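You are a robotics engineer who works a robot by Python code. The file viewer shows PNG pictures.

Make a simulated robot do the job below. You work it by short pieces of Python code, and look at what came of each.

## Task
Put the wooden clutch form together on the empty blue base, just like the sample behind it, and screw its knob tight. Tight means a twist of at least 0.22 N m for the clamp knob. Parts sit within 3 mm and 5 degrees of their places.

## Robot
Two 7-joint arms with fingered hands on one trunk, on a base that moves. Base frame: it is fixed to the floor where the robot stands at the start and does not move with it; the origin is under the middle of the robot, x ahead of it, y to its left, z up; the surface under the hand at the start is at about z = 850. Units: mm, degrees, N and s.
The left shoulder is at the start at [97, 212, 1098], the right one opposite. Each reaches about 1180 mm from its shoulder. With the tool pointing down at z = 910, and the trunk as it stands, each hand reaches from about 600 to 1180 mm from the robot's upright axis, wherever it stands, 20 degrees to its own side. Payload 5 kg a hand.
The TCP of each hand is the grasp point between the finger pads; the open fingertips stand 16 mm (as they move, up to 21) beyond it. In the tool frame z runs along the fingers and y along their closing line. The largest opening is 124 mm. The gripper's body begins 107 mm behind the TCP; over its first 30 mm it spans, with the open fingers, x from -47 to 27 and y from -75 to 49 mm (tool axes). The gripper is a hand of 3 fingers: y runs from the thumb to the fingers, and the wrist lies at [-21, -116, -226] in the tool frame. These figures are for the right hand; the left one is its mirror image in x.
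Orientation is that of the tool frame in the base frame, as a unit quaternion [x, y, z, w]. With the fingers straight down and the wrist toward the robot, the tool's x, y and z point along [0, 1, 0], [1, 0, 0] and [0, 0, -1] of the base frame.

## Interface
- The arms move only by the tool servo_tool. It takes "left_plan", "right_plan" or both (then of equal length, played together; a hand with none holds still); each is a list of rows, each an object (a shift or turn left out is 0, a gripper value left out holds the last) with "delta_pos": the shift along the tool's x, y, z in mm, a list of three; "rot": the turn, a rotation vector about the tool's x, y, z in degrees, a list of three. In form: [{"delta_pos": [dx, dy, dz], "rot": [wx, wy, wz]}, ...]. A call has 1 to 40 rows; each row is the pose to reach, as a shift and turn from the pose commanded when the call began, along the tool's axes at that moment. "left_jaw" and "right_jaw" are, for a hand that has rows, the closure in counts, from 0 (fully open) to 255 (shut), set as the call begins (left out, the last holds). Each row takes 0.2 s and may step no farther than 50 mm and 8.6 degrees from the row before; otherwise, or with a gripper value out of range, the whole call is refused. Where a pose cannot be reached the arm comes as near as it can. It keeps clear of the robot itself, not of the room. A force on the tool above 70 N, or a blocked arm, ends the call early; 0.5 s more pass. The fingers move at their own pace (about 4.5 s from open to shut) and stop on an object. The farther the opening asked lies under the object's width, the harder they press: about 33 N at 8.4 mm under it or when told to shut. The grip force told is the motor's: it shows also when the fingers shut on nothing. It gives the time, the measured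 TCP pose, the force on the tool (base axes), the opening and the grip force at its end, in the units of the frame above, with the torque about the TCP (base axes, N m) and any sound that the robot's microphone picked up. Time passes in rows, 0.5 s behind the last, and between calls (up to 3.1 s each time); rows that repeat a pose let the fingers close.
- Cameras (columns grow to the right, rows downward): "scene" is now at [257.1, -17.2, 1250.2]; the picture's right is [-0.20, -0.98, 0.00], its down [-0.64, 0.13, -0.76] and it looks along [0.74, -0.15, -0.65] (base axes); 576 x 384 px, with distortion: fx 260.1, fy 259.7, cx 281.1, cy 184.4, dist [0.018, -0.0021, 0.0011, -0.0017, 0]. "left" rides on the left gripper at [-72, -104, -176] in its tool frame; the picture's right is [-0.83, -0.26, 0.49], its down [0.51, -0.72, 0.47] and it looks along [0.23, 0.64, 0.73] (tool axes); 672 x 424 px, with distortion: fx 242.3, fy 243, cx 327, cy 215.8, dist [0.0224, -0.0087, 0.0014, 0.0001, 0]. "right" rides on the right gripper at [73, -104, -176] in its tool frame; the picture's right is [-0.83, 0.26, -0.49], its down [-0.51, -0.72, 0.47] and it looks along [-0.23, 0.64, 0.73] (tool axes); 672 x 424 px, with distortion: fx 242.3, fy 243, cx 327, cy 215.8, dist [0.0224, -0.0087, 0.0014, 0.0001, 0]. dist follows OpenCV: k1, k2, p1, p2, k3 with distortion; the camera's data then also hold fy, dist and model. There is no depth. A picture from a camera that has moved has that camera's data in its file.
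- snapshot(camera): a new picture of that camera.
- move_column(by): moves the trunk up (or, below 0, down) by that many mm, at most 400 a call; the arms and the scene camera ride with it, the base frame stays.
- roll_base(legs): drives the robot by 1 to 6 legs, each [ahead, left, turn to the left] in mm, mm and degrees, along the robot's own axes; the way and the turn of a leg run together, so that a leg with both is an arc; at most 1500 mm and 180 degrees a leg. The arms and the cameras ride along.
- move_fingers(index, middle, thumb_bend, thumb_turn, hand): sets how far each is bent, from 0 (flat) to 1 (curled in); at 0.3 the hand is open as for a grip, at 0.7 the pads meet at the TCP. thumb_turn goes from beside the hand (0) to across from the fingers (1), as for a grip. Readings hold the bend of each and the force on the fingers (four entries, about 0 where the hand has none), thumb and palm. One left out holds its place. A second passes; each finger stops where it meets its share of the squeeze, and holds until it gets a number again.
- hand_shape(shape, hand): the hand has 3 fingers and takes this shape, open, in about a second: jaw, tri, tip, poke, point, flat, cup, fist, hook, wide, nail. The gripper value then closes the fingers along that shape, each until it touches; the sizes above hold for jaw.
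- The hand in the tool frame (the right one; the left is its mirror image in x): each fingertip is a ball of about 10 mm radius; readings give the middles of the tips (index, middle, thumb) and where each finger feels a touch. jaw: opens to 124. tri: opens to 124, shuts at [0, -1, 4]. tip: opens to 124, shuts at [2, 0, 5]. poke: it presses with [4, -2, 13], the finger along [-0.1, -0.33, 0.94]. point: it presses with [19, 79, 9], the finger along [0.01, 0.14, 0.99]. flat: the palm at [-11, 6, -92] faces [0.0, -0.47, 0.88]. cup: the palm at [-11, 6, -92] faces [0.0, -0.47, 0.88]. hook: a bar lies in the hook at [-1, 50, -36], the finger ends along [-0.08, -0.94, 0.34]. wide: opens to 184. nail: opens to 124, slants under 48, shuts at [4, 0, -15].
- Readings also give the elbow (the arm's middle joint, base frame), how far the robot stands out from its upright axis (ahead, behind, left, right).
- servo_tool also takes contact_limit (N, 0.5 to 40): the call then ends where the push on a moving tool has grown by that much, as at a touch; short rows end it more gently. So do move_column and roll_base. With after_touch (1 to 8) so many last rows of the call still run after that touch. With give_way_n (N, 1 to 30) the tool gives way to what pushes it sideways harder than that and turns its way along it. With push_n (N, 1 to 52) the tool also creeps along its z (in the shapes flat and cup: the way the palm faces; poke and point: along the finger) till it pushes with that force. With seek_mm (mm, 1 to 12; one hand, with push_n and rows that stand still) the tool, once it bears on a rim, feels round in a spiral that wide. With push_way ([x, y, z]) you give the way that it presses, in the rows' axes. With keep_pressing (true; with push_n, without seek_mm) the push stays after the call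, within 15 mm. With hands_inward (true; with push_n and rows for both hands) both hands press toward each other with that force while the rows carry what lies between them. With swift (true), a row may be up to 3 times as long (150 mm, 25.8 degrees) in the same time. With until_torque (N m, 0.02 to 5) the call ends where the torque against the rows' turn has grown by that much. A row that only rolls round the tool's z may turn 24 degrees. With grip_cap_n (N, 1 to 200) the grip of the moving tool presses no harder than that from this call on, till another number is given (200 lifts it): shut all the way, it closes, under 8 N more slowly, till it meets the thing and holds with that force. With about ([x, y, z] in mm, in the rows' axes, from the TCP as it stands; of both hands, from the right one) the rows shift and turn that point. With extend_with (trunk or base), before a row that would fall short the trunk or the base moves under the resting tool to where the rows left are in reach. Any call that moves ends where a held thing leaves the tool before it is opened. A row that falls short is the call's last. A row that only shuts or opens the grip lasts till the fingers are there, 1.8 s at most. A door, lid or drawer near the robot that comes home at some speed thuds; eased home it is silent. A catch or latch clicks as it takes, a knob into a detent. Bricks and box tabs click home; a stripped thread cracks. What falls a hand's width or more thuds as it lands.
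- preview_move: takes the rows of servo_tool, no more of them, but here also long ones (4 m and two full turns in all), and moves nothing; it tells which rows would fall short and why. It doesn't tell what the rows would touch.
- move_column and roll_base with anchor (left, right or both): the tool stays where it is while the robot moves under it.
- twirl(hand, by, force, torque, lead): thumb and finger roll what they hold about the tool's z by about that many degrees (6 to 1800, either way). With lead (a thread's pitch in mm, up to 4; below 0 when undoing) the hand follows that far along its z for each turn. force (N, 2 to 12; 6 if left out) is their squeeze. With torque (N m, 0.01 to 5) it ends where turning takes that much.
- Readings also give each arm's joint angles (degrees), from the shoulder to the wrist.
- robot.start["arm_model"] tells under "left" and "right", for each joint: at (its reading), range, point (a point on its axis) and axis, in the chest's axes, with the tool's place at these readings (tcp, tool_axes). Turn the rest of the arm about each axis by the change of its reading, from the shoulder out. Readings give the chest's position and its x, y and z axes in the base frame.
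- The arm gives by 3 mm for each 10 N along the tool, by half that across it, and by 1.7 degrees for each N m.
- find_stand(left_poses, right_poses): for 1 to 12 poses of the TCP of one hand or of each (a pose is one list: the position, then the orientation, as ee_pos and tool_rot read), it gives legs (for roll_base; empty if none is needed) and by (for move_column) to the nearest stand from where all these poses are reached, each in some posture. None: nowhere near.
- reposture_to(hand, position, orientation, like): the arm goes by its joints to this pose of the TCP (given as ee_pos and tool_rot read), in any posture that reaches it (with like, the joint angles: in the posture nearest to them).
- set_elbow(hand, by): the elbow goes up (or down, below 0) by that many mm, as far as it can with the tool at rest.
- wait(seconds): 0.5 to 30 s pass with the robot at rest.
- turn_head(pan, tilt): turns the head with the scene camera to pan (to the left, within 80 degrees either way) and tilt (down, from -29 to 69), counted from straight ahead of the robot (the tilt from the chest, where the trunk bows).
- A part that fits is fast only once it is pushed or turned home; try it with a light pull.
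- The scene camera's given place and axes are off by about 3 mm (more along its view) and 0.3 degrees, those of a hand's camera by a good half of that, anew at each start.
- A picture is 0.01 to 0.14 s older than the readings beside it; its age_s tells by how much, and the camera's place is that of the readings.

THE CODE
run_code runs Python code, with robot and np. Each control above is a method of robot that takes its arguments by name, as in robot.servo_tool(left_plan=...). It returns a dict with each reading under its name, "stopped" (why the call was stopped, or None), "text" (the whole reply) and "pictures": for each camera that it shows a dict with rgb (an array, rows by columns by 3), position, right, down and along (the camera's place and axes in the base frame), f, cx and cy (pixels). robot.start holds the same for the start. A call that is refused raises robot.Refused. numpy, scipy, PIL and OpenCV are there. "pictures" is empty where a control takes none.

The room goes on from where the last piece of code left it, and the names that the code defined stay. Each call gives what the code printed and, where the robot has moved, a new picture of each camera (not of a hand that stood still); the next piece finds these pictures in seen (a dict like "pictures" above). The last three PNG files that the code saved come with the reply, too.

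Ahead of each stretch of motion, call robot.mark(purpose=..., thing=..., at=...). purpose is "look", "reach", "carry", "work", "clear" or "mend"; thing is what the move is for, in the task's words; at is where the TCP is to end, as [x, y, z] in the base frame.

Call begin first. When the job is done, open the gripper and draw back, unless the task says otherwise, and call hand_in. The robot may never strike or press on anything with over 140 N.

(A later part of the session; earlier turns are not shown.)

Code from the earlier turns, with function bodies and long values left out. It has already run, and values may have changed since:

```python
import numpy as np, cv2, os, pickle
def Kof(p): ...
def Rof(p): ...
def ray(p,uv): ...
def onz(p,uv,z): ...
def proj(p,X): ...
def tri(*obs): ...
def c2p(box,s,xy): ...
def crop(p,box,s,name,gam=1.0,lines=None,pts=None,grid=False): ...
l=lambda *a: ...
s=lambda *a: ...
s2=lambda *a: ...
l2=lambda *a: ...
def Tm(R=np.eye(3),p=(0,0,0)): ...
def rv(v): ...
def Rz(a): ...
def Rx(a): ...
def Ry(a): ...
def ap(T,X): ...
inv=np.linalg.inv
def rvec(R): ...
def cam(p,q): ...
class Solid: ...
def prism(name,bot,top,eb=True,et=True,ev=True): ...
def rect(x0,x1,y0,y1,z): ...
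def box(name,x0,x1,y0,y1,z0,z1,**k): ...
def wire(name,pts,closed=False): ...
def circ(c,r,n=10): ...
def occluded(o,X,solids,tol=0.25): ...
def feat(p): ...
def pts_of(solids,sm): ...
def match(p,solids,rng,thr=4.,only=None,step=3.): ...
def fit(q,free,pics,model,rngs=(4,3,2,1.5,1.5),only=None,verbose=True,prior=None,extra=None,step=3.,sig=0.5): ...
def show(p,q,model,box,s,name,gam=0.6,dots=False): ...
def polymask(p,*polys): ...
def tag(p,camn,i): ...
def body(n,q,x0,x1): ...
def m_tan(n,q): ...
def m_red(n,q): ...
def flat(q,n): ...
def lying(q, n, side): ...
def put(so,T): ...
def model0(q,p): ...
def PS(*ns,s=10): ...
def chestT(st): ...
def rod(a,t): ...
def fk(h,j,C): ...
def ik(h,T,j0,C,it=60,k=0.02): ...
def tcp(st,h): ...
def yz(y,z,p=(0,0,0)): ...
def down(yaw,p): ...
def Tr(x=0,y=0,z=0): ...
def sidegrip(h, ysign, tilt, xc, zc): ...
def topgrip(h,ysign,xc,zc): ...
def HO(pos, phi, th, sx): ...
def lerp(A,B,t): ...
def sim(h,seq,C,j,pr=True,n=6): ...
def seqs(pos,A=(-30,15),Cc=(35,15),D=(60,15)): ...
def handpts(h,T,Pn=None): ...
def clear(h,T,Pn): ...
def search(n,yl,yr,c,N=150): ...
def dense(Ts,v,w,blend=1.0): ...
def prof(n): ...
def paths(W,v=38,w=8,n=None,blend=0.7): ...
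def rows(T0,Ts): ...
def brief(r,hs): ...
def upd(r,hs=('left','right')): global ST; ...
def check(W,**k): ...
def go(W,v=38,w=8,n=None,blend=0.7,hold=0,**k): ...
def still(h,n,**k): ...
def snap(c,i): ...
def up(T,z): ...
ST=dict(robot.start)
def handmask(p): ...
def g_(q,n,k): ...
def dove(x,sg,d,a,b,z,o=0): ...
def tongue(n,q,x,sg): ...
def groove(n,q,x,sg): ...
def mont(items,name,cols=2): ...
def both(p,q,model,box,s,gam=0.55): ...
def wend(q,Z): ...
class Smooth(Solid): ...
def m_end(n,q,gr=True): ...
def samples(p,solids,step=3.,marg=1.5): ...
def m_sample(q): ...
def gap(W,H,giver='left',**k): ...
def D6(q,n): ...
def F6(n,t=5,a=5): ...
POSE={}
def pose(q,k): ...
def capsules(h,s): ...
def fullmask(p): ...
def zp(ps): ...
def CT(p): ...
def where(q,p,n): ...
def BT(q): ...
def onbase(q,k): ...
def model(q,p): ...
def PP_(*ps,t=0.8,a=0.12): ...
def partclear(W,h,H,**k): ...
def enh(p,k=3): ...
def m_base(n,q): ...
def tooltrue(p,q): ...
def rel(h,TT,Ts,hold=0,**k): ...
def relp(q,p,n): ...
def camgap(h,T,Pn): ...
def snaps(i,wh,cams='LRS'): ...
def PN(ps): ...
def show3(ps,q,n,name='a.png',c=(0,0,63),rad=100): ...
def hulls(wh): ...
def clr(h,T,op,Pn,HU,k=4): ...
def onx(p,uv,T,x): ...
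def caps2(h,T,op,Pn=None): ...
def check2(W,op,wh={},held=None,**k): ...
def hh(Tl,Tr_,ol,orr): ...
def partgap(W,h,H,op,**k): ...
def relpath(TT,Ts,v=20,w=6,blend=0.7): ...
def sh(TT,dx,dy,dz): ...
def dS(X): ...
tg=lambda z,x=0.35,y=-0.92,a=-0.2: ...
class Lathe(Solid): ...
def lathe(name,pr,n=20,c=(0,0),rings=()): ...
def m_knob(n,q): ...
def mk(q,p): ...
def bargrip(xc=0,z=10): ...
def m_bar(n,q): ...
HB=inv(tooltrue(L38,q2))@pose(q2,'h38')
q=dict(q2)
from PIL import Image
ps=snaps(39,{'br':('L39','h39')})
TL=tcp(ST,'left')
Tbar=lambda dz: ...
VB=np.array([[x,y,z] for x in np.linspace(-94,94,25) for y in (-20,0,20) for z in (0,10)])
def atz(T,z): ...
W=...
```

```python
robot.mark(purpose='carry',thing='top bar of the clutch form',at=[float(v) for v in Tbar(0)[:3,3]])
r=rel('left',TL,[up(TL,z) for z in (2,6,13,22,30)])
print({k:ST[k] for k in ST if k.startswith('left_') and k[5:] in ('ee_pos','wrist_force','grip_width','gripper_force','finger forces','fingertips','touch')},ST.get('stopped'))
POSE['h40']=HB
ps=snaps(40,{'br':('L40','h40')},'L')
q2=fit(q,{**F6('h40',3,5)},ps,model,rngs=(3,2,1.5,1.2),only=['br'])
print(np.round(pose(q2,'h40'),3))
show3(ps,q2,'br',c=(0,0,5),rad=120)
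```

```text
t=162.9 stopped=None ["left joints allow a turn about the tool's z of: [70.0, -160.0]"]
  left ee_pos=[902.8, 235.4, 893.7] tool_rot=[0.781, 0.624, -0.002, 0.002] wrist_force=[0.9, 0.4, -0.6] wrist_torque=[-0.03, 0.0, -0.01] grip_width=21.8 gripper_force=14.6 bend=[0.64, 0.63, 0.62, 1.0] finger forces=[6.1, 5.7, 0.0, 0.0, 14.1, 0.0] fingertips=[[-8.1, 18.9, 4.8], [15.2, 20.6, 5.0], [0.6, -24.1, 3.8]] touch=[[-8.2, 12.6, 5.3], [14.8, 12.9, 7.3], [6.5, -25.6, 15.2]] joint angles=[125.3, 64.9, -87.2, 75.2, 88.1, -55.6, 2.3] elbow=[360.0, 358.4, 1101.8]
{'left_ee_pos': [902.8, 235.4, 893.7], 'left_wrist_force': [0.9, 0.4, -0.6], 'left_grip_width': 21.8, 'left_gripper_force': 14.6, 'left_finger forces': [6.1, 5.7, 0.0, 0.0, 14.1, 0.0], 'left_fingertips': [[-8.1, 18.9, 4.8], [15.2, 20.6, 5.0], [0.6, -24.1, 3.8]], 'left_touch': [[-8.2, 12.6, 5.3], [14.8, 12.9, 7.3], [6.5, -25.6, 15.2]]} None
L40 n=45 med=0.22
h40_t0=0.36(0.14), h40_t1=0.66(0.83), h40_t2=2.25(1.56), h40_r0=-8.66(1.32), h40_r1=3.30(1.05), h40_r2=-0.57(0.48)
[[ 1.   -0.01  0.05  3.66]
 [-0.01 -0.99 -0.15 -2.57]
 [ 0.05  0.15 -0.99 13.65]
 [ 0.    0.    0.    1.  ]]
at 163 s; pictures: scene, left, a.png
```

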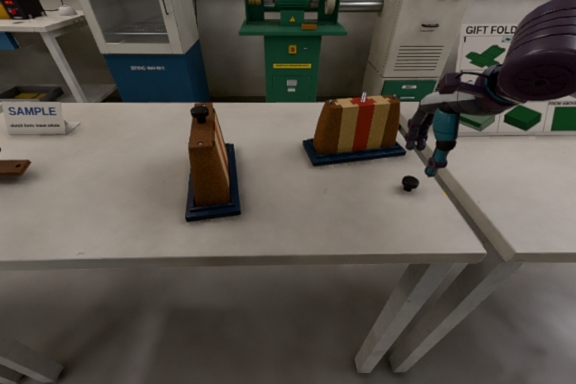

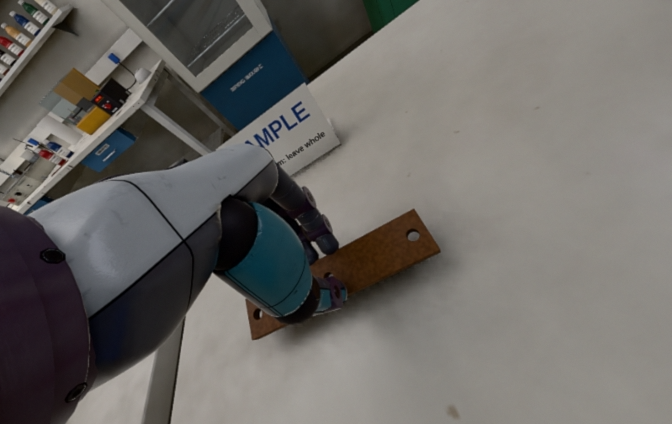

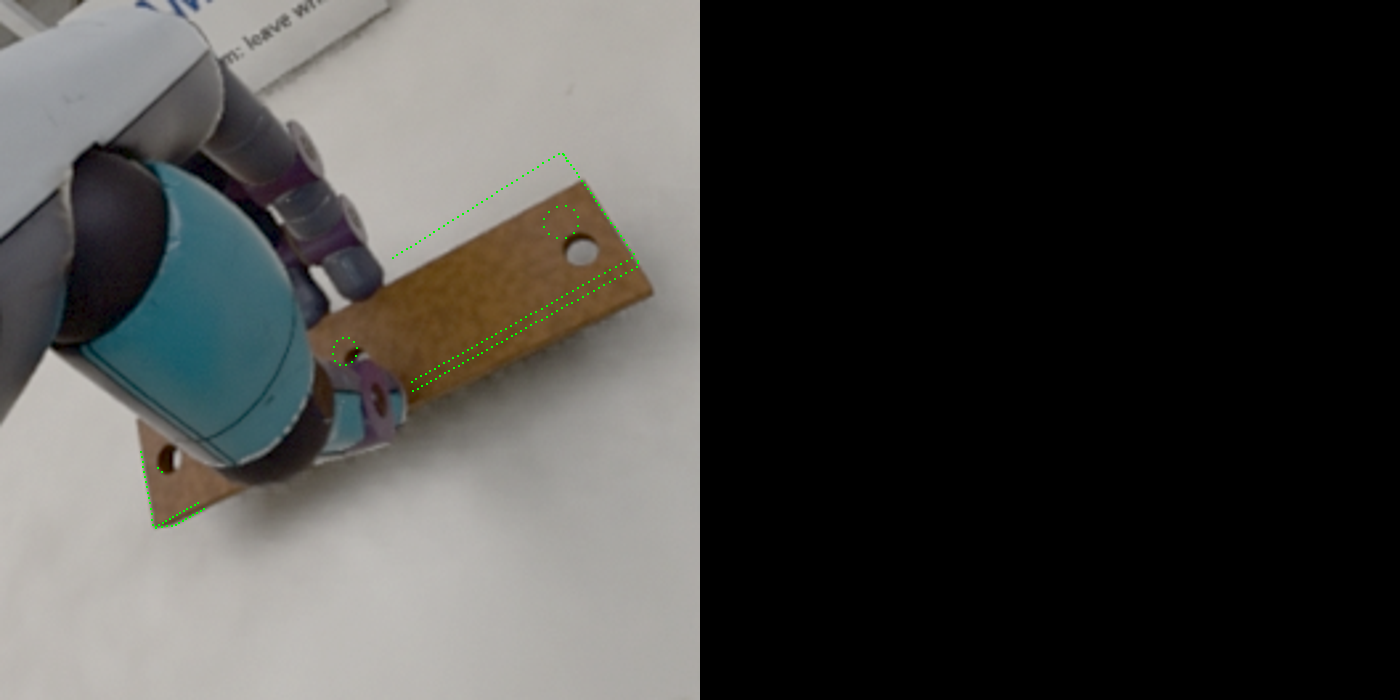

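```python
from scipy.optimize import least_squares
pc=cam(L40,q);TT=tooltrue(L40,q)
X=np.array([[-93.6,-19.75,10],[-93.6,19.75,10],[93.6,19.75,10],[-82,0,10],[82,0,10],[0,0,10]])
U=np.array([[414,208.7],[440.5,250.5],[252,338.5],[413,234.5],[257.5,313],[327.5,274]])
def f(x):
    T=TT@HB@Tm(rv(x[3:]),x[:3]);return (np.array([proj(pc,ap(T,a)) for a in X])-U).ravel()
for s in (-30,30):
    r=least_squares(f,[0,0,0,s,0,0]);print(np.round(r.x,2),np.round(r.fun,1))
POSE['h40']=HB@Tm(rv(r.x[3:]),r.x[:3])
q2=fit(q,{**F6('h40',3,5)},[L40],model,rngs=(3,2,1.5,1.2),only=['br'])
H40=pose(q2,'h40');print(np.round(H40,3))
print(np.round(ap(TT@H40,box('',-93.6,93.6,-19.75,19.75,0,10).V),1))
show3([L40],q2,'br',c=(0,0,5),rad=120)
```

```text
[  0.08   1.54  -3.69 -13.86  -1.08  -2.78] [ 0.1 -0.5 -0.5 -0.7 -0.1 -0.4  0.1  0.1 -0.5 -0.8  1.   2.4]
[  0.08   1.54  -3.69 -13.86  -1.08  -2.78] [ 0.1 -0.5 -0.5 -0.7 -0.1 -0.4  0.1  0.1 -0.5 -0.8  1.   2.4]
L40 n=126 med=0.10
h40_t0=0.12(0.08), h40_t1=1.21(0.17), h40_t2=0.85(0.38), h40_r0=3.50(0.76), h40_r1=0.82(0.31), h40_r2=0.34(0.09)
[[ 1.    0.03 -0.01  3.52]
 [ 0.02 -0.98 -0.18 -4.82]
 [-0.01  0.18 -0.98 19.07]
 [ 0.    0.    0.    1.  ]]
[[894.6 144.5 876.4]
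 [940.  326.1 878.1]
 [902.3 335.6 871.1]
 [856.9 154.  869.4]
 [892.9 144.9 886.2]
 [938.3 326.5 888. ]
 [900.6 335.9 880.9]
 [855.2 154.3 879.2]]
at 163 s; pictures: a.png
```

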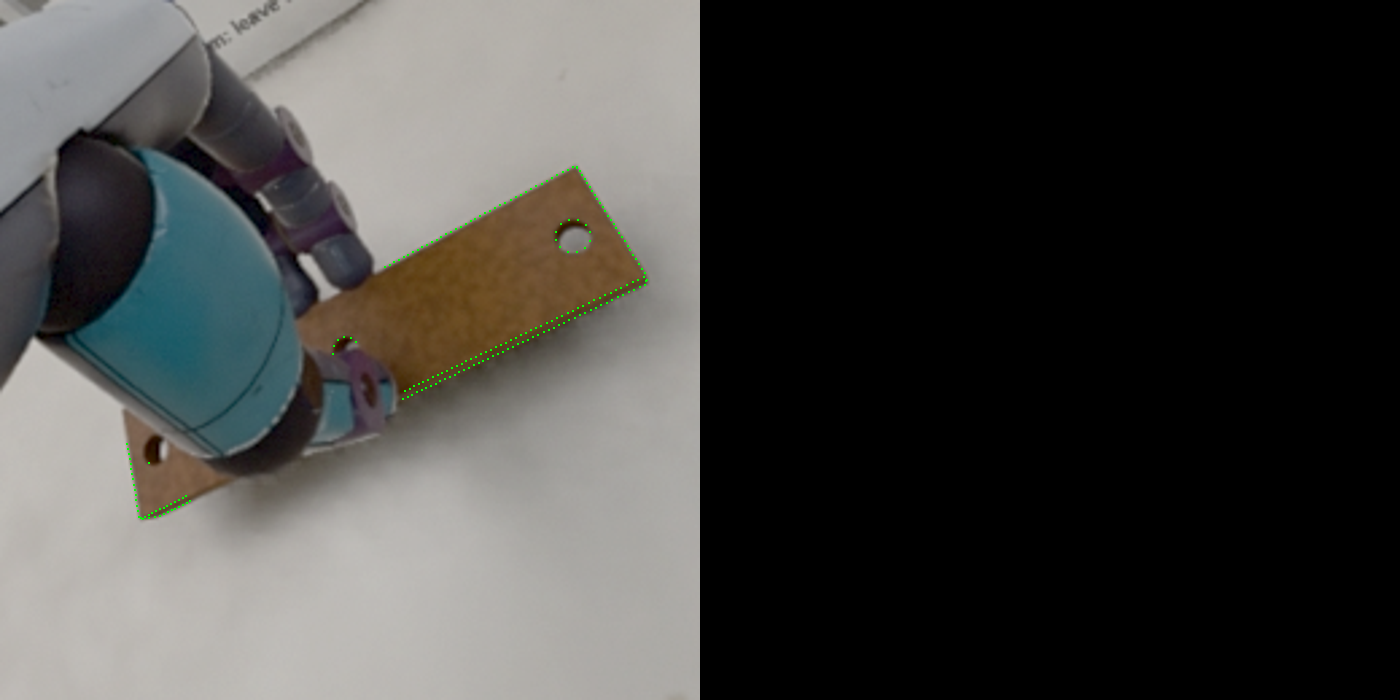

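```python
r=upd(robot.wait(seconds=1.5))
POSE['h41']=H40
ps=snaps(41,{'br':('L41','h41')},'L')
q3=fit(q,{**F6('h41',3,5)},ps,model,rngs=(3,2,1.5,1.2),only=['br'])
H41=pose(q3,'h41');print(np.round(H41,3))
def zoom(p,b,s,name):
    im=Image.fromarray(p['rgb']).crop(b);im.resize((im.width*s,im.height*s),Image.BICUBIC).save(name)
zoom(L41,(270,220,380,330),8,'a.png')
```

```text
t=164.4 stopped=None []
  left ee_pos=[902.8, 235.3, 893.2] tool_rot=[0.781, 0.624, -0.002, 0.002] wrist_force=[0.4, -0.2, -0.7] mean force=[-0.01, -0.22, -0.4] wrist_torque=[0.0, -0.01, -0.02] grip_width=21.1 gripper_force=14.0 bend=[0.65, 0.64, 0.62, 1.0] finger forces=[5.9, 5.9, 0.1, 0.0, 14.3, 0.0] fingertips=[[-8.4, 19.1, 3.9], [15.3, 18.9, 4.9], [-0.7, -25.3, 4.6]] touch=[[-9.9, 12.1, 6.3], [14.6, 12.1, 7.2], [6.2, -25.5, 14.8]] joint angles=[125.3, 64.9, -87.2, 75.2, 88.1, -55.6, 2.3] elbow=[360.0, 358.4, 1101.8]
  right ee_pos=[582.7, -689.6, 944.8] tool_rot=[0.81, 0.587, 0.002, 0.0] wrist_force=[0.1, -0.3, 0.4] mean force=[-0.16, -0.35, -0.24] wrist_torque=[-0.05, 0.01, 0.01] grip_width=69.5 gripper_force=0.1 bend=[0.47, 0.47, 0.48, 1.0] finger forces=[0.1, 0.0, 0.1, 0.1, 0.0, 0.0] fingertips=[[8.1, 45.1, 4.8], [-15.6, 44.8, 5.0], [0.1, -46.7, 2.8]] joint angles=[3.7, 100.5, 37.3, 128.9, 67.0, -70.0, 65.0] elbow=[109.4, -934.8, 1176.9]
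L41 n=138 med=0.10
h41_t0=-0.44(0.09), h41_t1=0.32(0.19), h41_t2=-0.03(0.37), h41_r0=-0.60(0.72), h41_r1=-0.21(0.31), h41_r2=1.44(0.10)
[[ 1.    0.   -0.01  3.1 ]
 [-0.   -0.98 -0.19 -5.14]
 [-0.01  0.19 -0.98 19.16]
 [ 0.    0.    0.    1.  ]]
at 164 s; pictures: scene, a.png
```

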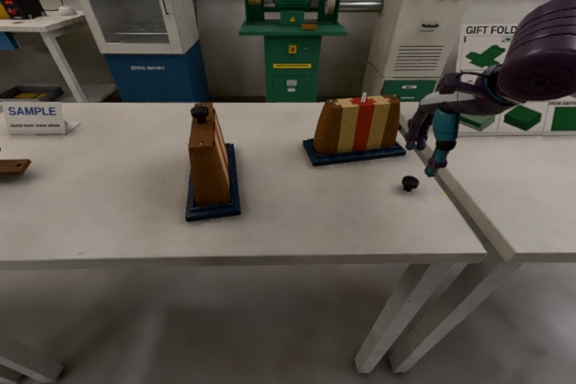

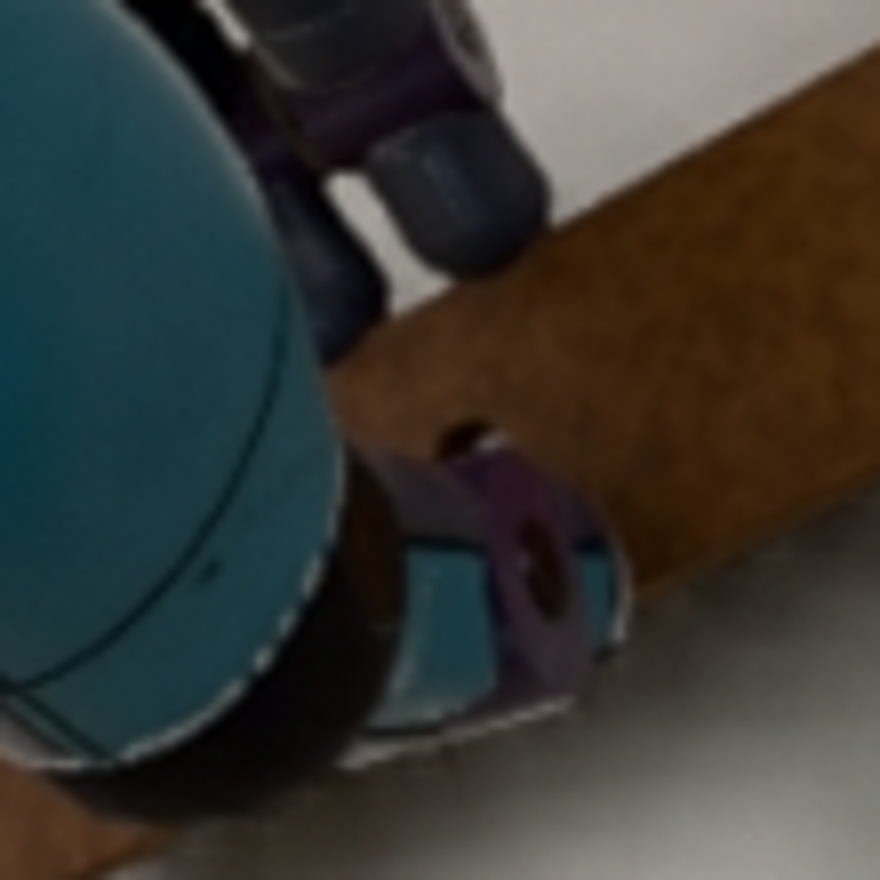

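```python
r=upd(robot.wait(seconds=2.5),['left'])
POSE['h42']=H41
ps=snaps(42,{'br':('L42','h42')},'L')
q3=fit(q,{**F6('h42',3,5)},ps,model,rngs=(3,2,1.5,1.2),only=['br'])
H42=pose(q3,'h42');print(np.round(H42,3))
for H in (HB,H40,H41,H42): print(np.round(ap(H,[[0,-19.75,10],[0,19.75,10]]),2).ravel())
```

```text
t=166.9 stopped=None []
  left ee_pos=[902.8, 235.3, 893.2] tool_rot=[0.781, 0.624, -0.002, 0.002] wrist_force=[-0.5, -1.2, -0.6] mean force=[-0.03, 0.04, -0.42] wrist_torque=[-0.02, 0.01, -0.02] grip_width=21.1 gripper_force=14.1 bend=[0.64, 0.64, 0.62, 1.0] finger forces=[6.4, 5.6, 0.0, 0.0, 14.6, 0.0] fingertips=[[-7.9, 19.9, 5.1], [15.3, 18.9, 4.9], [-0.7, -25.3, 4.6]] touch=[[-7.6, 12.1, 6.8], [14.8, 11.7, 6.9], [4.8, -26.4, 14.9]] joint angles=[125.3, 64.9, -87.2, 75.2, 88.1, -55.6, 2.3] elbow=[360.0, 358.4, 1101.8]
L42 n=136 med=0.08
h42_t0=-0.20(0.09), h42_t1=-0.15(0.17), h42_t2=-0.19(0.35), h42_r0=-0.46(0.68), h42_r1=-0.48(0.30), h42_r2=1.53(0.09)
[[ 1.   -0.03 -0.02  2.9 ]
 [-0.03 -0.98 -0.2  -4.95]
 [-0.01  0.2  -0.98 19.32]
 [ 0.    0.    0.    1.  ]]
[  3.66  17.83   5.87   2.91 -21.67   5.94]
[  2.93  12.79   5.66   3.95 -26.05  12.8 ]
[  2.96  12.33   5.56   2.99 -26.44  13.12]
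[  3.2   12.4    5.58   2.19 -26.29  13.46]
at 167 s; pictures: scene
```

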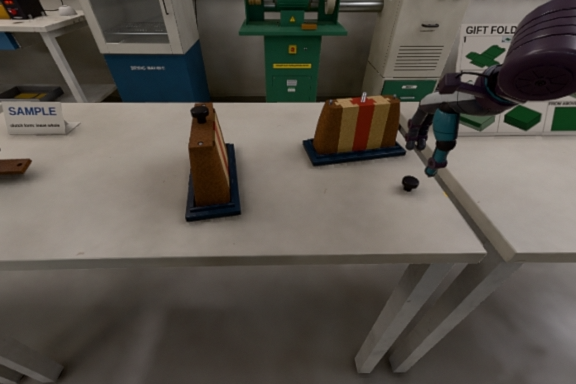

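```python
snaps(42,{'br':('L42','h42')},'S')
r=upd(robot.wait(seconds=5),['left'])
POSE['h43']=H42
ps=snaps(43,{'br':('L43','h43')},'LS')
q3=fit(q,{**F6('h43',3,5)},ps[:1],model,rngs=(3,2,1.5,1.2),only=['br'])
H43=pose(q3,'h43');print(np.round(H43,3))
for H in (HB,H40,H41,H42,H43): print(np.round(ap(H,[[0,-19.75,10],[0,19.75,10]]),2).ravel())
ims=[Image.fromarray(p['rgb']).crop((300,255,370,325)).resize((490,490),Image.BICUBIC) for p in (L40,L41,L42,L43)]
o=Image.new('RGB',(980,980))
for i,m in enumerate(ims): o.paste(m.point(lambda v:min(255,int(v*1.8))),((i%2)*490,(i//2)*490))
o.save('a.png')
```

```text
t=171.9 stopped=None []
  left ee_pos=[902.8, 235.3, 893.2] tool_rot=[0.781, 0.624, -0.002, 0.002] wrist_force=[-0.2, -0.9, -0.3] mean force=[-0.1, -0.02, -0.45] wrist_torque=[-0.01, 0.01, 0.02] grip_width=20.7 gripper_force=13.2 bend=[0.63, 0.63, 0.62, 1.0] finger forces=[6.4, 6.7, 0.0, 0.0, 14.5, 0.0] fingertips=[[-8.5, 20.1, 4.7], [15.0, 20.8, 5.4], [-0.9, -24.4, 4.8]] touch=[[-8.2, 13.2, 7.1], [15.8, 12.8, 7.3], [5.9, -26.2, 14.5]] joint angles=[125.3, 64.9, -87.2, 75.2, 88.1, -55.6, 2.3] elbow=[360.0, 358.4, 1101.8]
L43 n=138 med=0.09
h43_t0=0.56(0.10), h43_t1=-0.39(0.18), h43_t2=-0.38(0.37), h43_r0=0.82(0.68), h43_r1=-1.73(0.32), h43_r2=-0.80(0.10)
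[[ 1.   -0.01 -0.05  3.47]
 [-0.02 -0.98 -0.18 -4.52]
 [-0.05  0.18 -0.98 19.6 ]
 [ 0.    0.    0.    1.  ]]
[  3.66  17.83   5.87   2.91 -21.67   5.94]
[  2.93  12.79   5.66   3.95 -26.05  12.8 ]
[  2.96  12.33   5.56   2.99 -26.44  13.12]
[  3.2   12.4    5.58   2.19 -26.29  13.46]
[  3.21  13.05   6.13   2.73 -25.77  13.45]
at 172 s; pictures: scene, a.png
```

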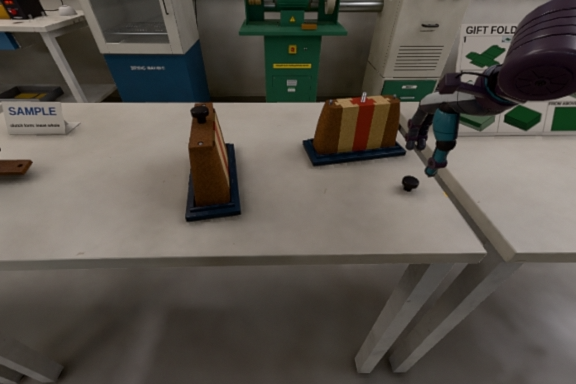

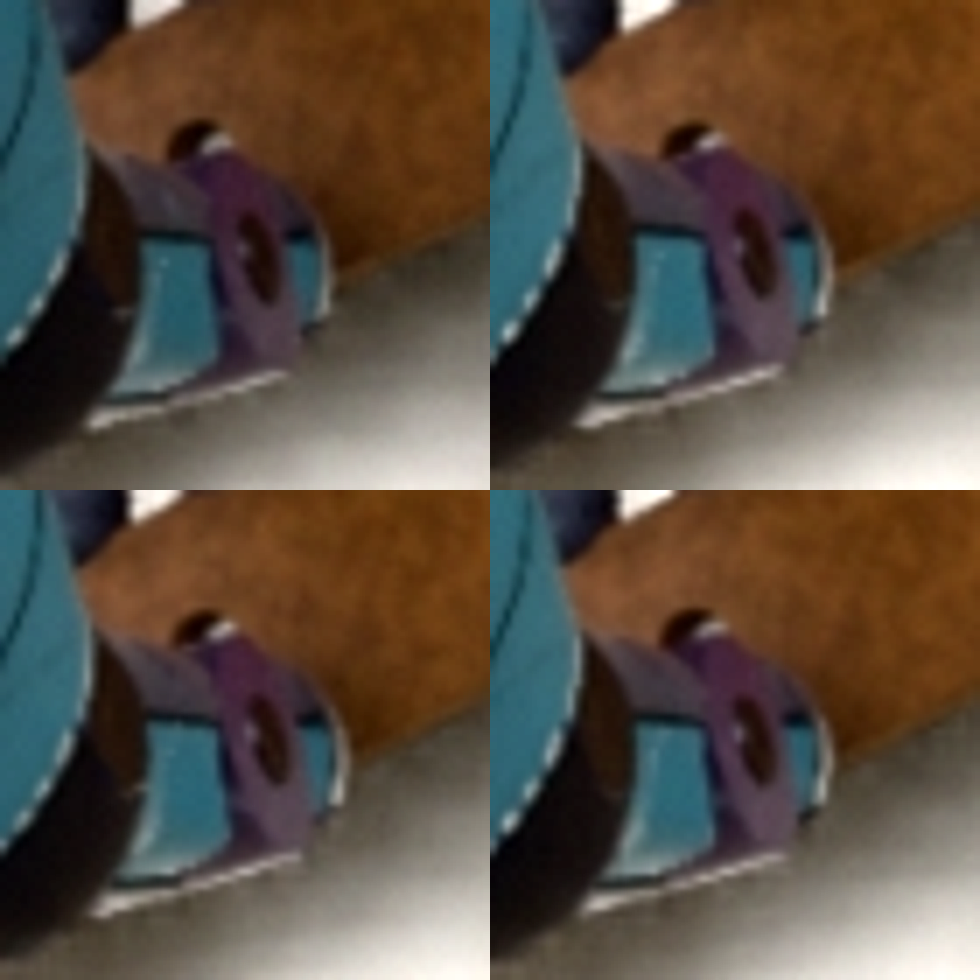

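```python
TT=tooltrue(L43,q);Bw=TT@H43
a=np.degrees(np.arctan2(Bw[1,0],Bw[0,0]))
Bf=Tm(Rz(a),(Bw[0,3],Bw[1,3],q['zt']))
Tt=Bf@inv(H43);print(np.round(Tt,2),a,Bw[:3,3])
robot.mark(purpose='mend',thing='top bar (rolled in the grip): set it down to grip anew',at=[float(v) for v in Tt[:3,3]])
h0=Bw[2,3]-q['zt']
Ts=[atz(lerp(Bw,Bf,t),q['zt']+z)@inv(H43) for t,z in ((0.25,h0-3),(0.6,h0-9),(0.9,7),(1,3),(1,0.5),(1,-1.5))]
r=rel('left',TT,Ts,contact_limit=3)
POSE['h44']=H43
ps=snaps(44,{'br':('L44','h44')},'L')
q3=fit(q,{**F6('h44',3,5)},ps[:1],model,rngs=(4,3,2,1.5,1.2),only=['br'])
H44=pose(q3,'h44');print(np.round(tooltrue(L44,q)@H44,3))
show3(ps,q3,'br',c=(0,0,5),rad=120)
```

```text
[[  0.21   0.96  -0.19 905.85]
 [  0.98  -0.22  -0.01 236.91]
 [ -0.05  -0.18  -0.98 869.3 ]
 [  0.     0.     0.     1.  ]] 78.58273082166662 [898.5  241.08 873.54]
t=173.6 stopped=None ["left joints allow a turn about the tool's z of: [50.0, -130.0]"]
  left ee_pos=[905.6, 236.1, 869.8] tool_rot=[0.778, 0.621, -0.078, -0.056] wrist_force=[0.2, -0.7, 0.8] wrist_torque=[0.0, 0.03, 0.0] grip_width=21.0 gripper_force=14.5 bend=[0.63, 0.63, 0.62, 1.0] finger forces=[6.1, 7.2, 0.0, 0.0, 14.6, 0.1] fingertips=[[-8.5, 20.1, 4.7], [15.1, 19.9, 4.8], [-0.1, -24.5, 4.2]] touch=[[-8.5, 12.8, 7.1], [15.4, 13.6, 7.0], [6.8, -25.9, 15.2]] joint angles=[125.0, 58.5, -88.1, 64.2, 93.3, -65.1, -2.5] elbow=[402.6, 326.2, 1101.5]
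L44 n=143 med=0.12
h44_t0=0.28(0.09), h44_t1=0.24(0.15), h44_t2=1.20(0.32), h44_r0=1.15(0.54), h44_r1=1.28(0.26), h44_r2=-1.21(0.09)
[[  0.23  -0.97   0.02 897.48]
 [  0.97   0.23   0.02 240.47]
 [ -0.02   0.02   1.   852.81]
 [  0.     0.     0.     1.  ]]
at 174 s; pictures: scene, left, a.png
```

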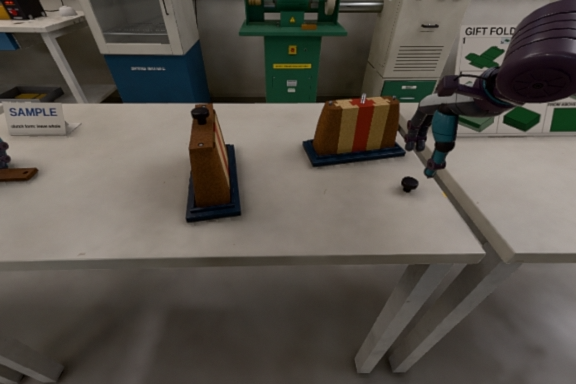

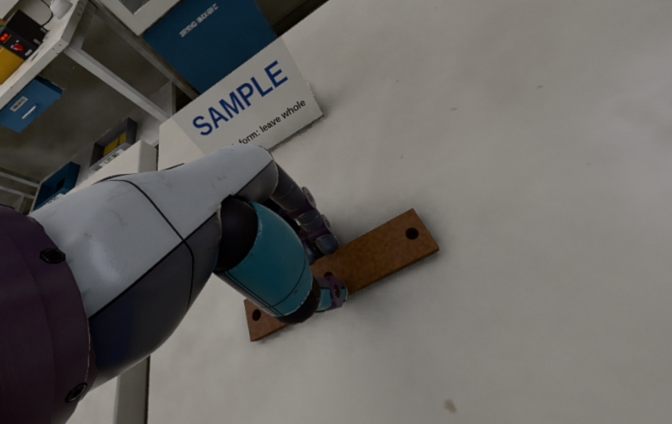

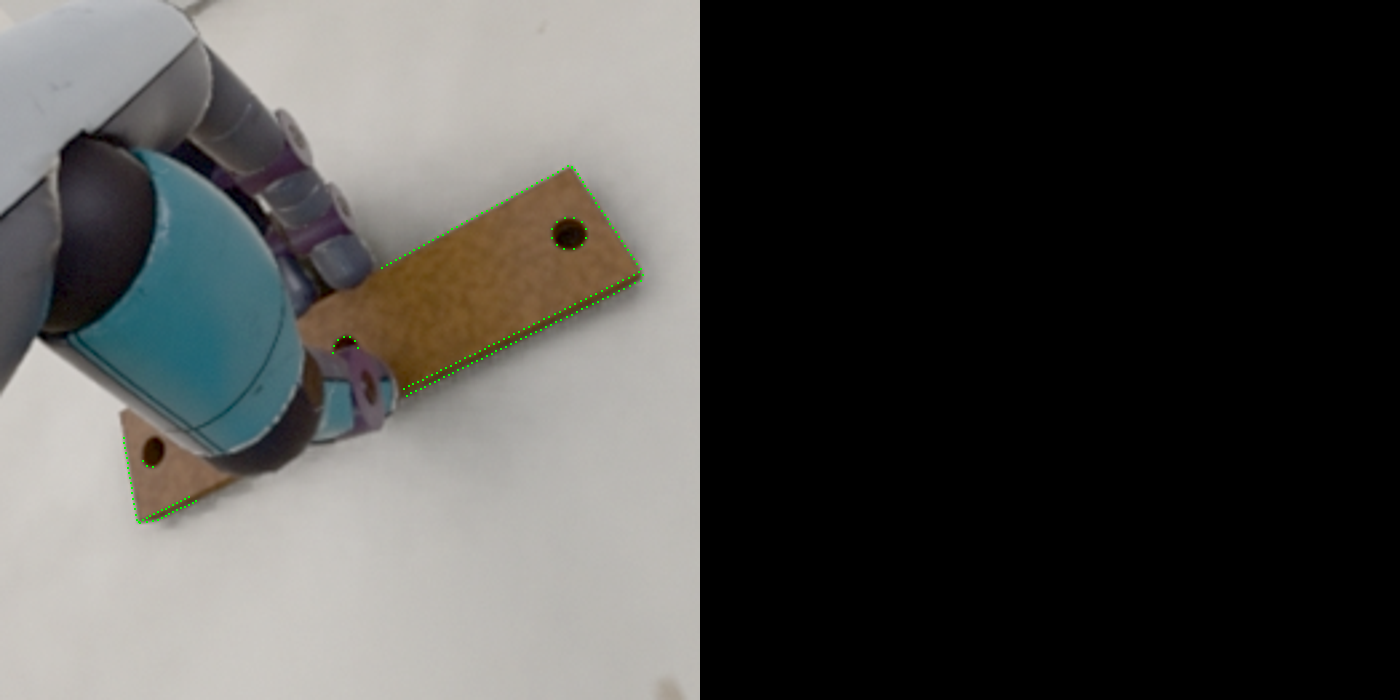

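```python
TT=tooltrue(L44,q)
Th=down(-13.3,(897.8,241.5,886))
Ts=[up(TT,-0.8)]*4+[lerp(TT,Th,t) for t in (0.1,0.35,0.65,0.9,1)]
r=rel('left',TT,Ts,left_jaw=110)
r=upd(robot.hand_shape(shape='nail',hand='left'),['left'])
r=still('left',1,left_jaw=156)
```

```text
t=177.3 stopped=None ["left joints allow a turn about the tool's z of: [80.0, -160.0]"]
  left ee_pos=[899.1, 240.9, 885.6] tool_rot=[0.784, 0.62, 0.001, 0.0] wrist_force=[-1.4, 0.0, 0.0] wrist_torque=[0.02, -0.01, 0.03] grip_width=71.2 gripper_force=0.0 bend=[0.47, 0.47, 0.47, 1.0] finger forces=[0.1, 0.0, 0.0, 0.0, 0.1, 0.0] fingertips=[[-8.3, 44.9, 5.0], [16.1, 44.9, 5.0], [0.5, -45.5, 3.6]] joint angles=[123.7, 65.5, -86.4, 75.4, 88.1, -54.8, 1.1] elbow=[356.1, 360.4, 1097.4]
t=178.2 stopped=None []
  left ee_pos=[898.9, 241.2, 885.5] tool_rot=[0.783, 0.621, 0.0, 0.0] wrist_force=[0.4, 0.0, 0.8] wrist_torque=[0.0, -0.01, 0.04] grip_width=117.2 gripper_force=0.0 bend=[0.3, 0.9, 0.34, 0.98] finger forces=[0.0, 0.0, 0.0, 0.0, 0.0, 0.0] fingertips=[[-1.0, 71.0, 3.0], [13.0, -4.0, -51.2], [0.4, -72.2, 1.5]] joint angles=[123.7, 65.5, -86.5, 75.4, 88.2, -54.8, 1.1] elbow=[351.8, 362.7, 1096.8]
t=181.0 stopped=None ["left joints allow a turn about the tool's z of: [80.0, -160.0]"]
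  left ee_pos=[899.0, 241.2, 885.5] tool_rot=[0.783, 0.621, 0.0, 0.0] wrist_force=[0.7, 0.0, 0.2] mean force=[0.07, 0.09, 0.28] wrist_torque=[-0.01, 0.04, -0.01] grip_width=48.1 gripper_force=0.1 bend=[0.63, 0.93, 0.45, 1.0] finger forces=[0.0, 0.1, 0.0, 0.0, 0.0, 0.0] fingertips=[[-3.1, 34.2, -13.5], [11.8, -4.0, -57.2], [-2.8, -34.3, -16.0]] joint angles=[123.7, 65.5, -86.5, 75.4, 88.2, -54.8, 1.1] elbow=[354.8, 361.9, 1097.7]
at 181 s; pictures: scene, left
```

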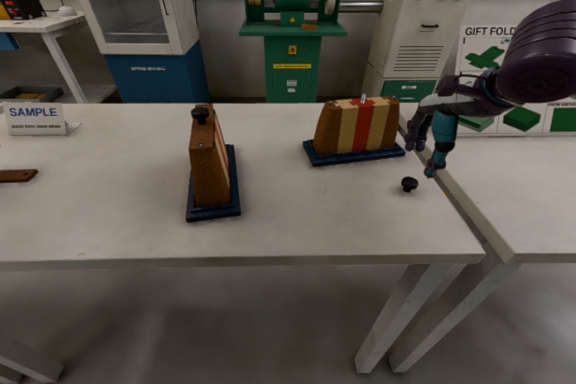

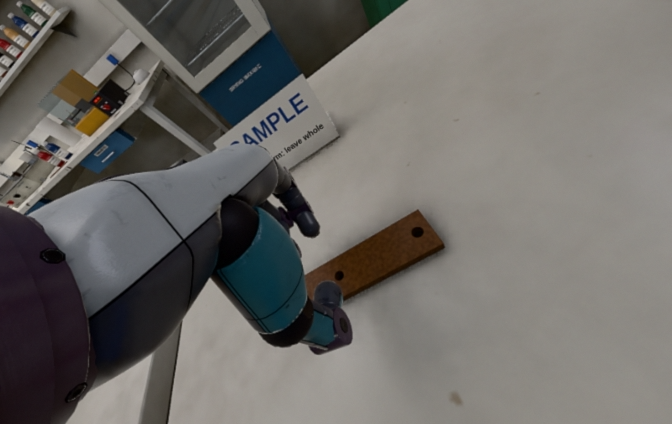

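```python
ps=snaps(45,{},'L')
q['br_x'],q['br_y'],q['br_a']=897.5,240.5,76.7
q3=fit(q,{**PS('br',s=5)},ps,model,rngs=(4,3,2,1.5,1.2),only=['br'])
TT=tooltrue(L45,q3);print(np.round(inv(TT)@flat(q3,'br'),3))
show3(ps,q3,'br',c=(0,0,5),rad=120)
im=Image.fromarray(L45['rgb']).crop((250,160,400,370));im.resize((750,1050),Image.BICUBIC).point(lambda v:min(255,int(255*(v/255)**0.6))).save('b.png')
```

```text
L45 n=145 med=0.16
br_x=894.37(0.09), br_y=241.24(0.09), br_a=77.71(0.09)
[[ 1.   -0.01 -0.   -1.39]
 [-0.01 -1.   -0.   -2.88]
 [-0.    0.   -1.   32.95]
 [ 0.    0.    0.    1.  ]]
at 181 s; pictures: a.png, b.png
```

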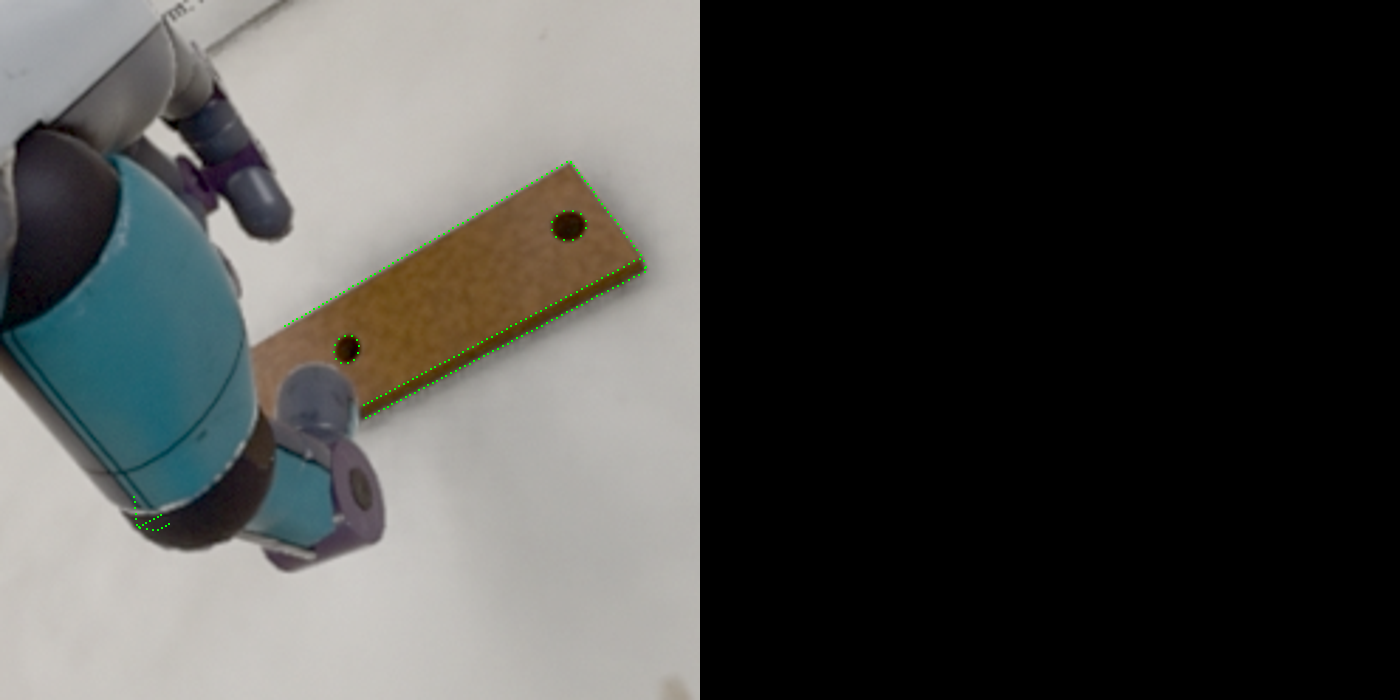

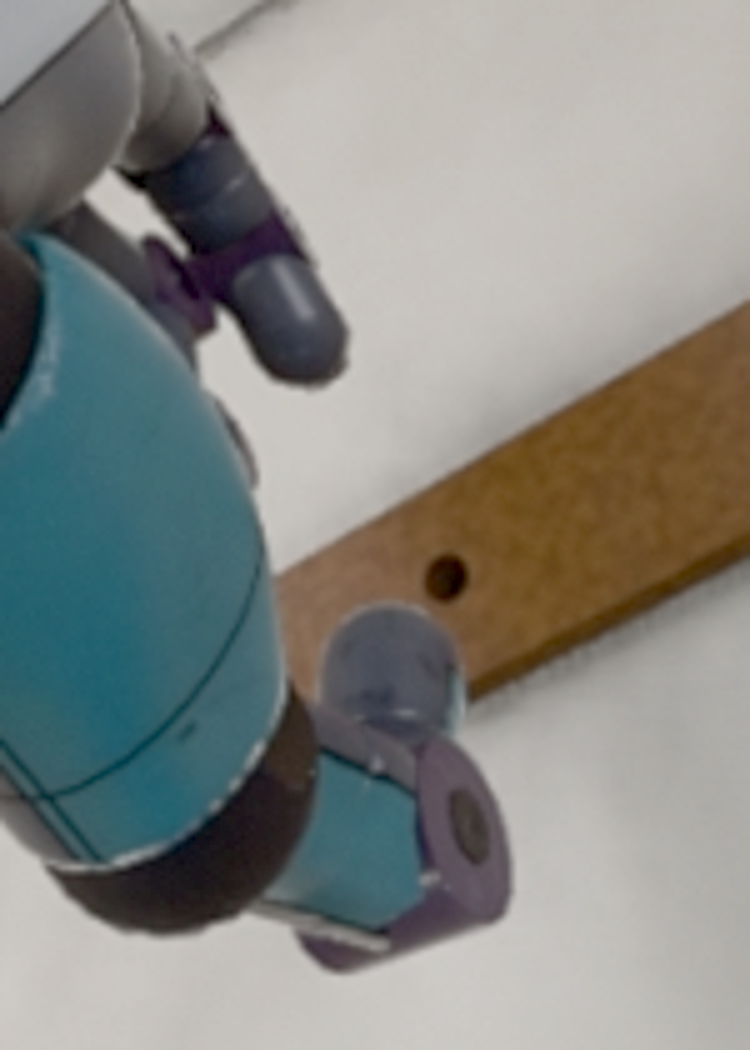

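```python
q=dict(q3)
Tg=TT@Tm(Rz(-0.5)@Rx(-1.5),(1.6,-2.7,0))
robot.mark(purpose='mend',thing='top bar: grip anew with the nails',at=[float(Tg[0,3]),float(Tg[1,3]),848.0])
Ts=[up(lerp(TT,Tg,t),-z) for t,z in ((0.4,4),(0.8,9),(1,14),(1,19),(1,24),(1,29),(1,33),(1,36),(1,38),(1,40),(1,42),(1,44))]
r=rel('left',TT,Ts,contact_limit=2.5)
ps=snaps(46,{},'L')
q3=fit(q,{**PS('br',s=5),**PP_(*ps)},ps,model,rngs=(4,3,2,1.5,1.2),only=['br'])
TT=tooltrue(L46,q3);print(np.round(inv(TT)@flat(q3,'br'),3))
show3(ps,q3,'br',c=(0,0,5),rad=120)
```

```text
t=183.8 stopped=stopped in row 12 (left hand): the force on the tool changed by as much as was asked; the commanded pose now lies on the row's line, as far along as the tool got ["left joints allow a turn about the tool's z of: [80.0, -160.0]", "stopped in row 12 (left hand): the force on the tool changed by as much as was asked; the commanded pose now lies on the row's line, as far along as the tool got"]
  left ee_pos=[895.7, 243.8, 845.1] tool_rot=[0.781, 0.624, 0.008, 0.012] wrist_force=[-0.4, -0.2, -0.2] wrist_torque=[0.0, 0.0, 0.0] grip_width=48.1 gripper_force=0.0 bend=[0.63, 0.93, 0.44, 1.0] finger forces=[0.0, 0.0, 0.0, 0.1, 0.1, 0.0] fingertips=[[-3.3, 33.8, -15.1], [11.8, -4.0, -57.2], [-3.5, -35.3, -16.2]] joint angles=[121.4, 66.7, -88.6, 76.7, 87.7, -48.8, 2.3] elbow=[346.1, 366.8, 1089.4]
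L46 n=164 med=0.10
br_x=894.54(0.85), br_y=241.42(0.89), br_a=77.60(0.15)
[[ 1.   -0.01 -0.   -3.36]
 [-0.01 -1.    0.03  0.61]
 [-0.   -0.03 -1.   -5.13]
 [ 0.    0.    0.    1.  ]]
at 184 s; pictures: scene, left, a.png
```

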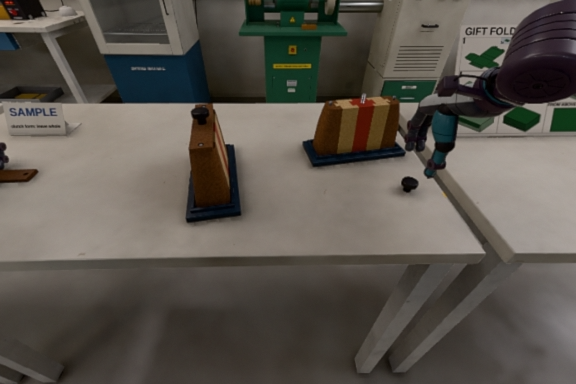

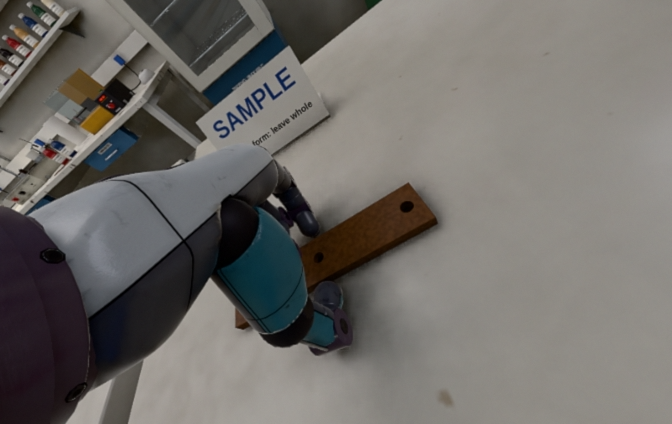

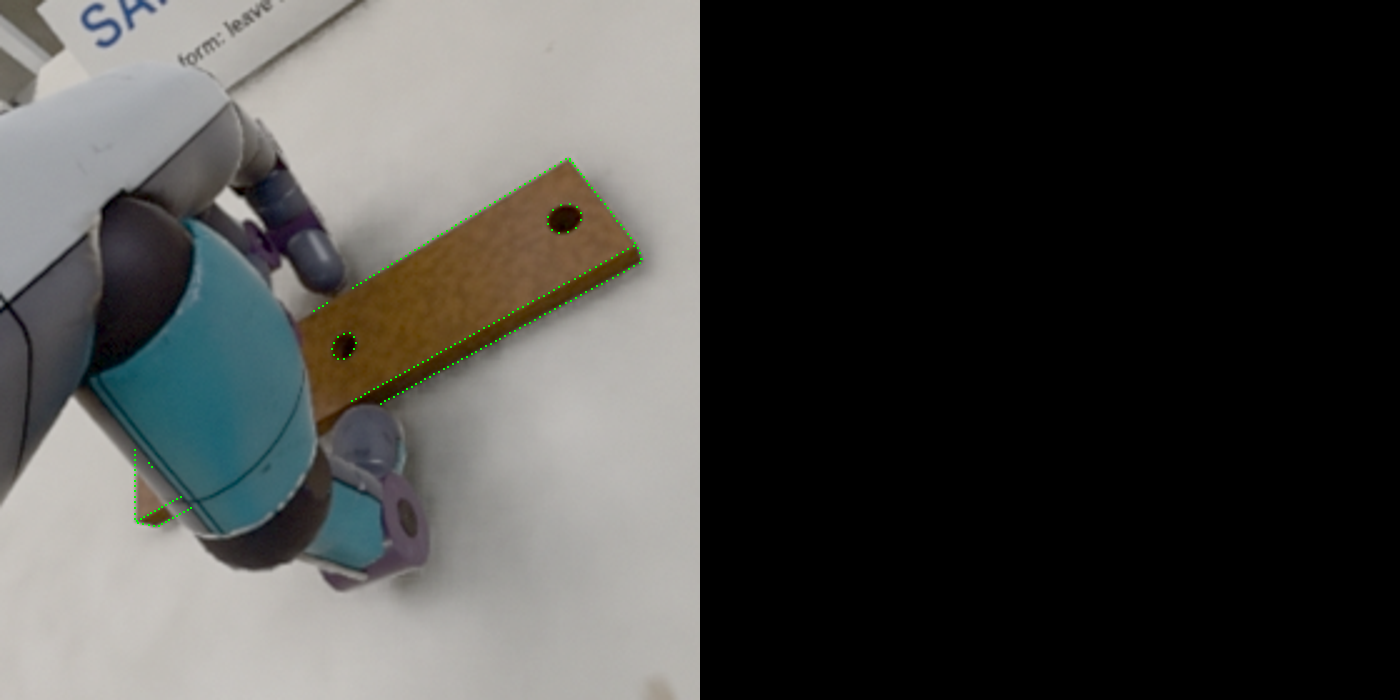

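```python
r=upd(robot.servo_tool(left_plan=[{}]*8,left_jaw=255,grip_cap_n=8,push_n=3),['left'])
POSE['h47']=inv(TT)@flat(q3,'br')
ps=snaps(47,{'br':('L47','h47')},'L')
q3=fit(q,{**F6('h47',3,5)},ps[:1],model,rngs=(4,3,2,1.5,1.2),only=['br'])
H47=pose(q3,'h47');print(np.round(H47,3));print(np.round(ap(H47,[[0,-19.75,10],[0,19.75,10]]),2).ravel())
show3(ps,q3,'br',c=(0,0,5),rad=120)
```

```text
t=186.8 stopped=None ["left joints allow a turn about the tool's z of: [80.0, -160.0]"]
  left ee_pos=[895.4, 243.7, 844.8] tool_rot=[0.781, 0.624, 0.009, 0.013] wrist_force=[1.2, 0.9, 4.3] mean force=[-0.15, 0.56, 3.12] wrist_torque=[-0.07, -0.04, 0.0] grip_width=33.8 gripper_force=8.1 bend=[0.7, 1.0, 0.5, 1.0] finger forces=[10.1, 0.1, 0.0, 0.1, 8.1, 0.1] fingertips=[[-3.9, 26.5, -13.5], [12.4, -4.4, -69.5], [-3.1, -27.7, -16.9]] touch=[[-5.1, 19.2, -11.3], None, [-3.2, -20.2, -15.2]] joint angles=[121.3, 66.7, -88.5, 76.8, 87.7, -48.6, 2.3] elbow=[342.1, 364.6, 1086.0]
L47 n=149 med=0.09
h47_t0=-0.28(0.09), h47_t1=0.53(0.24), h47_t2=0.29(0.28), h47_r0=0.19(0.36), h47_r1=-0.07(0.26), h47_r2=-0.61(0.17)
[[ 1.    0.01 -0.   -3.65]
 [ 0.01 -1.    0.03  0.09]
 [-0.   -0.03 -1.   -5.43]
 [ 0.    0.    0.    1.  ]]
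[ -3.8   20.15 -14.8   -3.57 -19.33 -16.05]
at 187 s; pictures: scene, left, a.png
```

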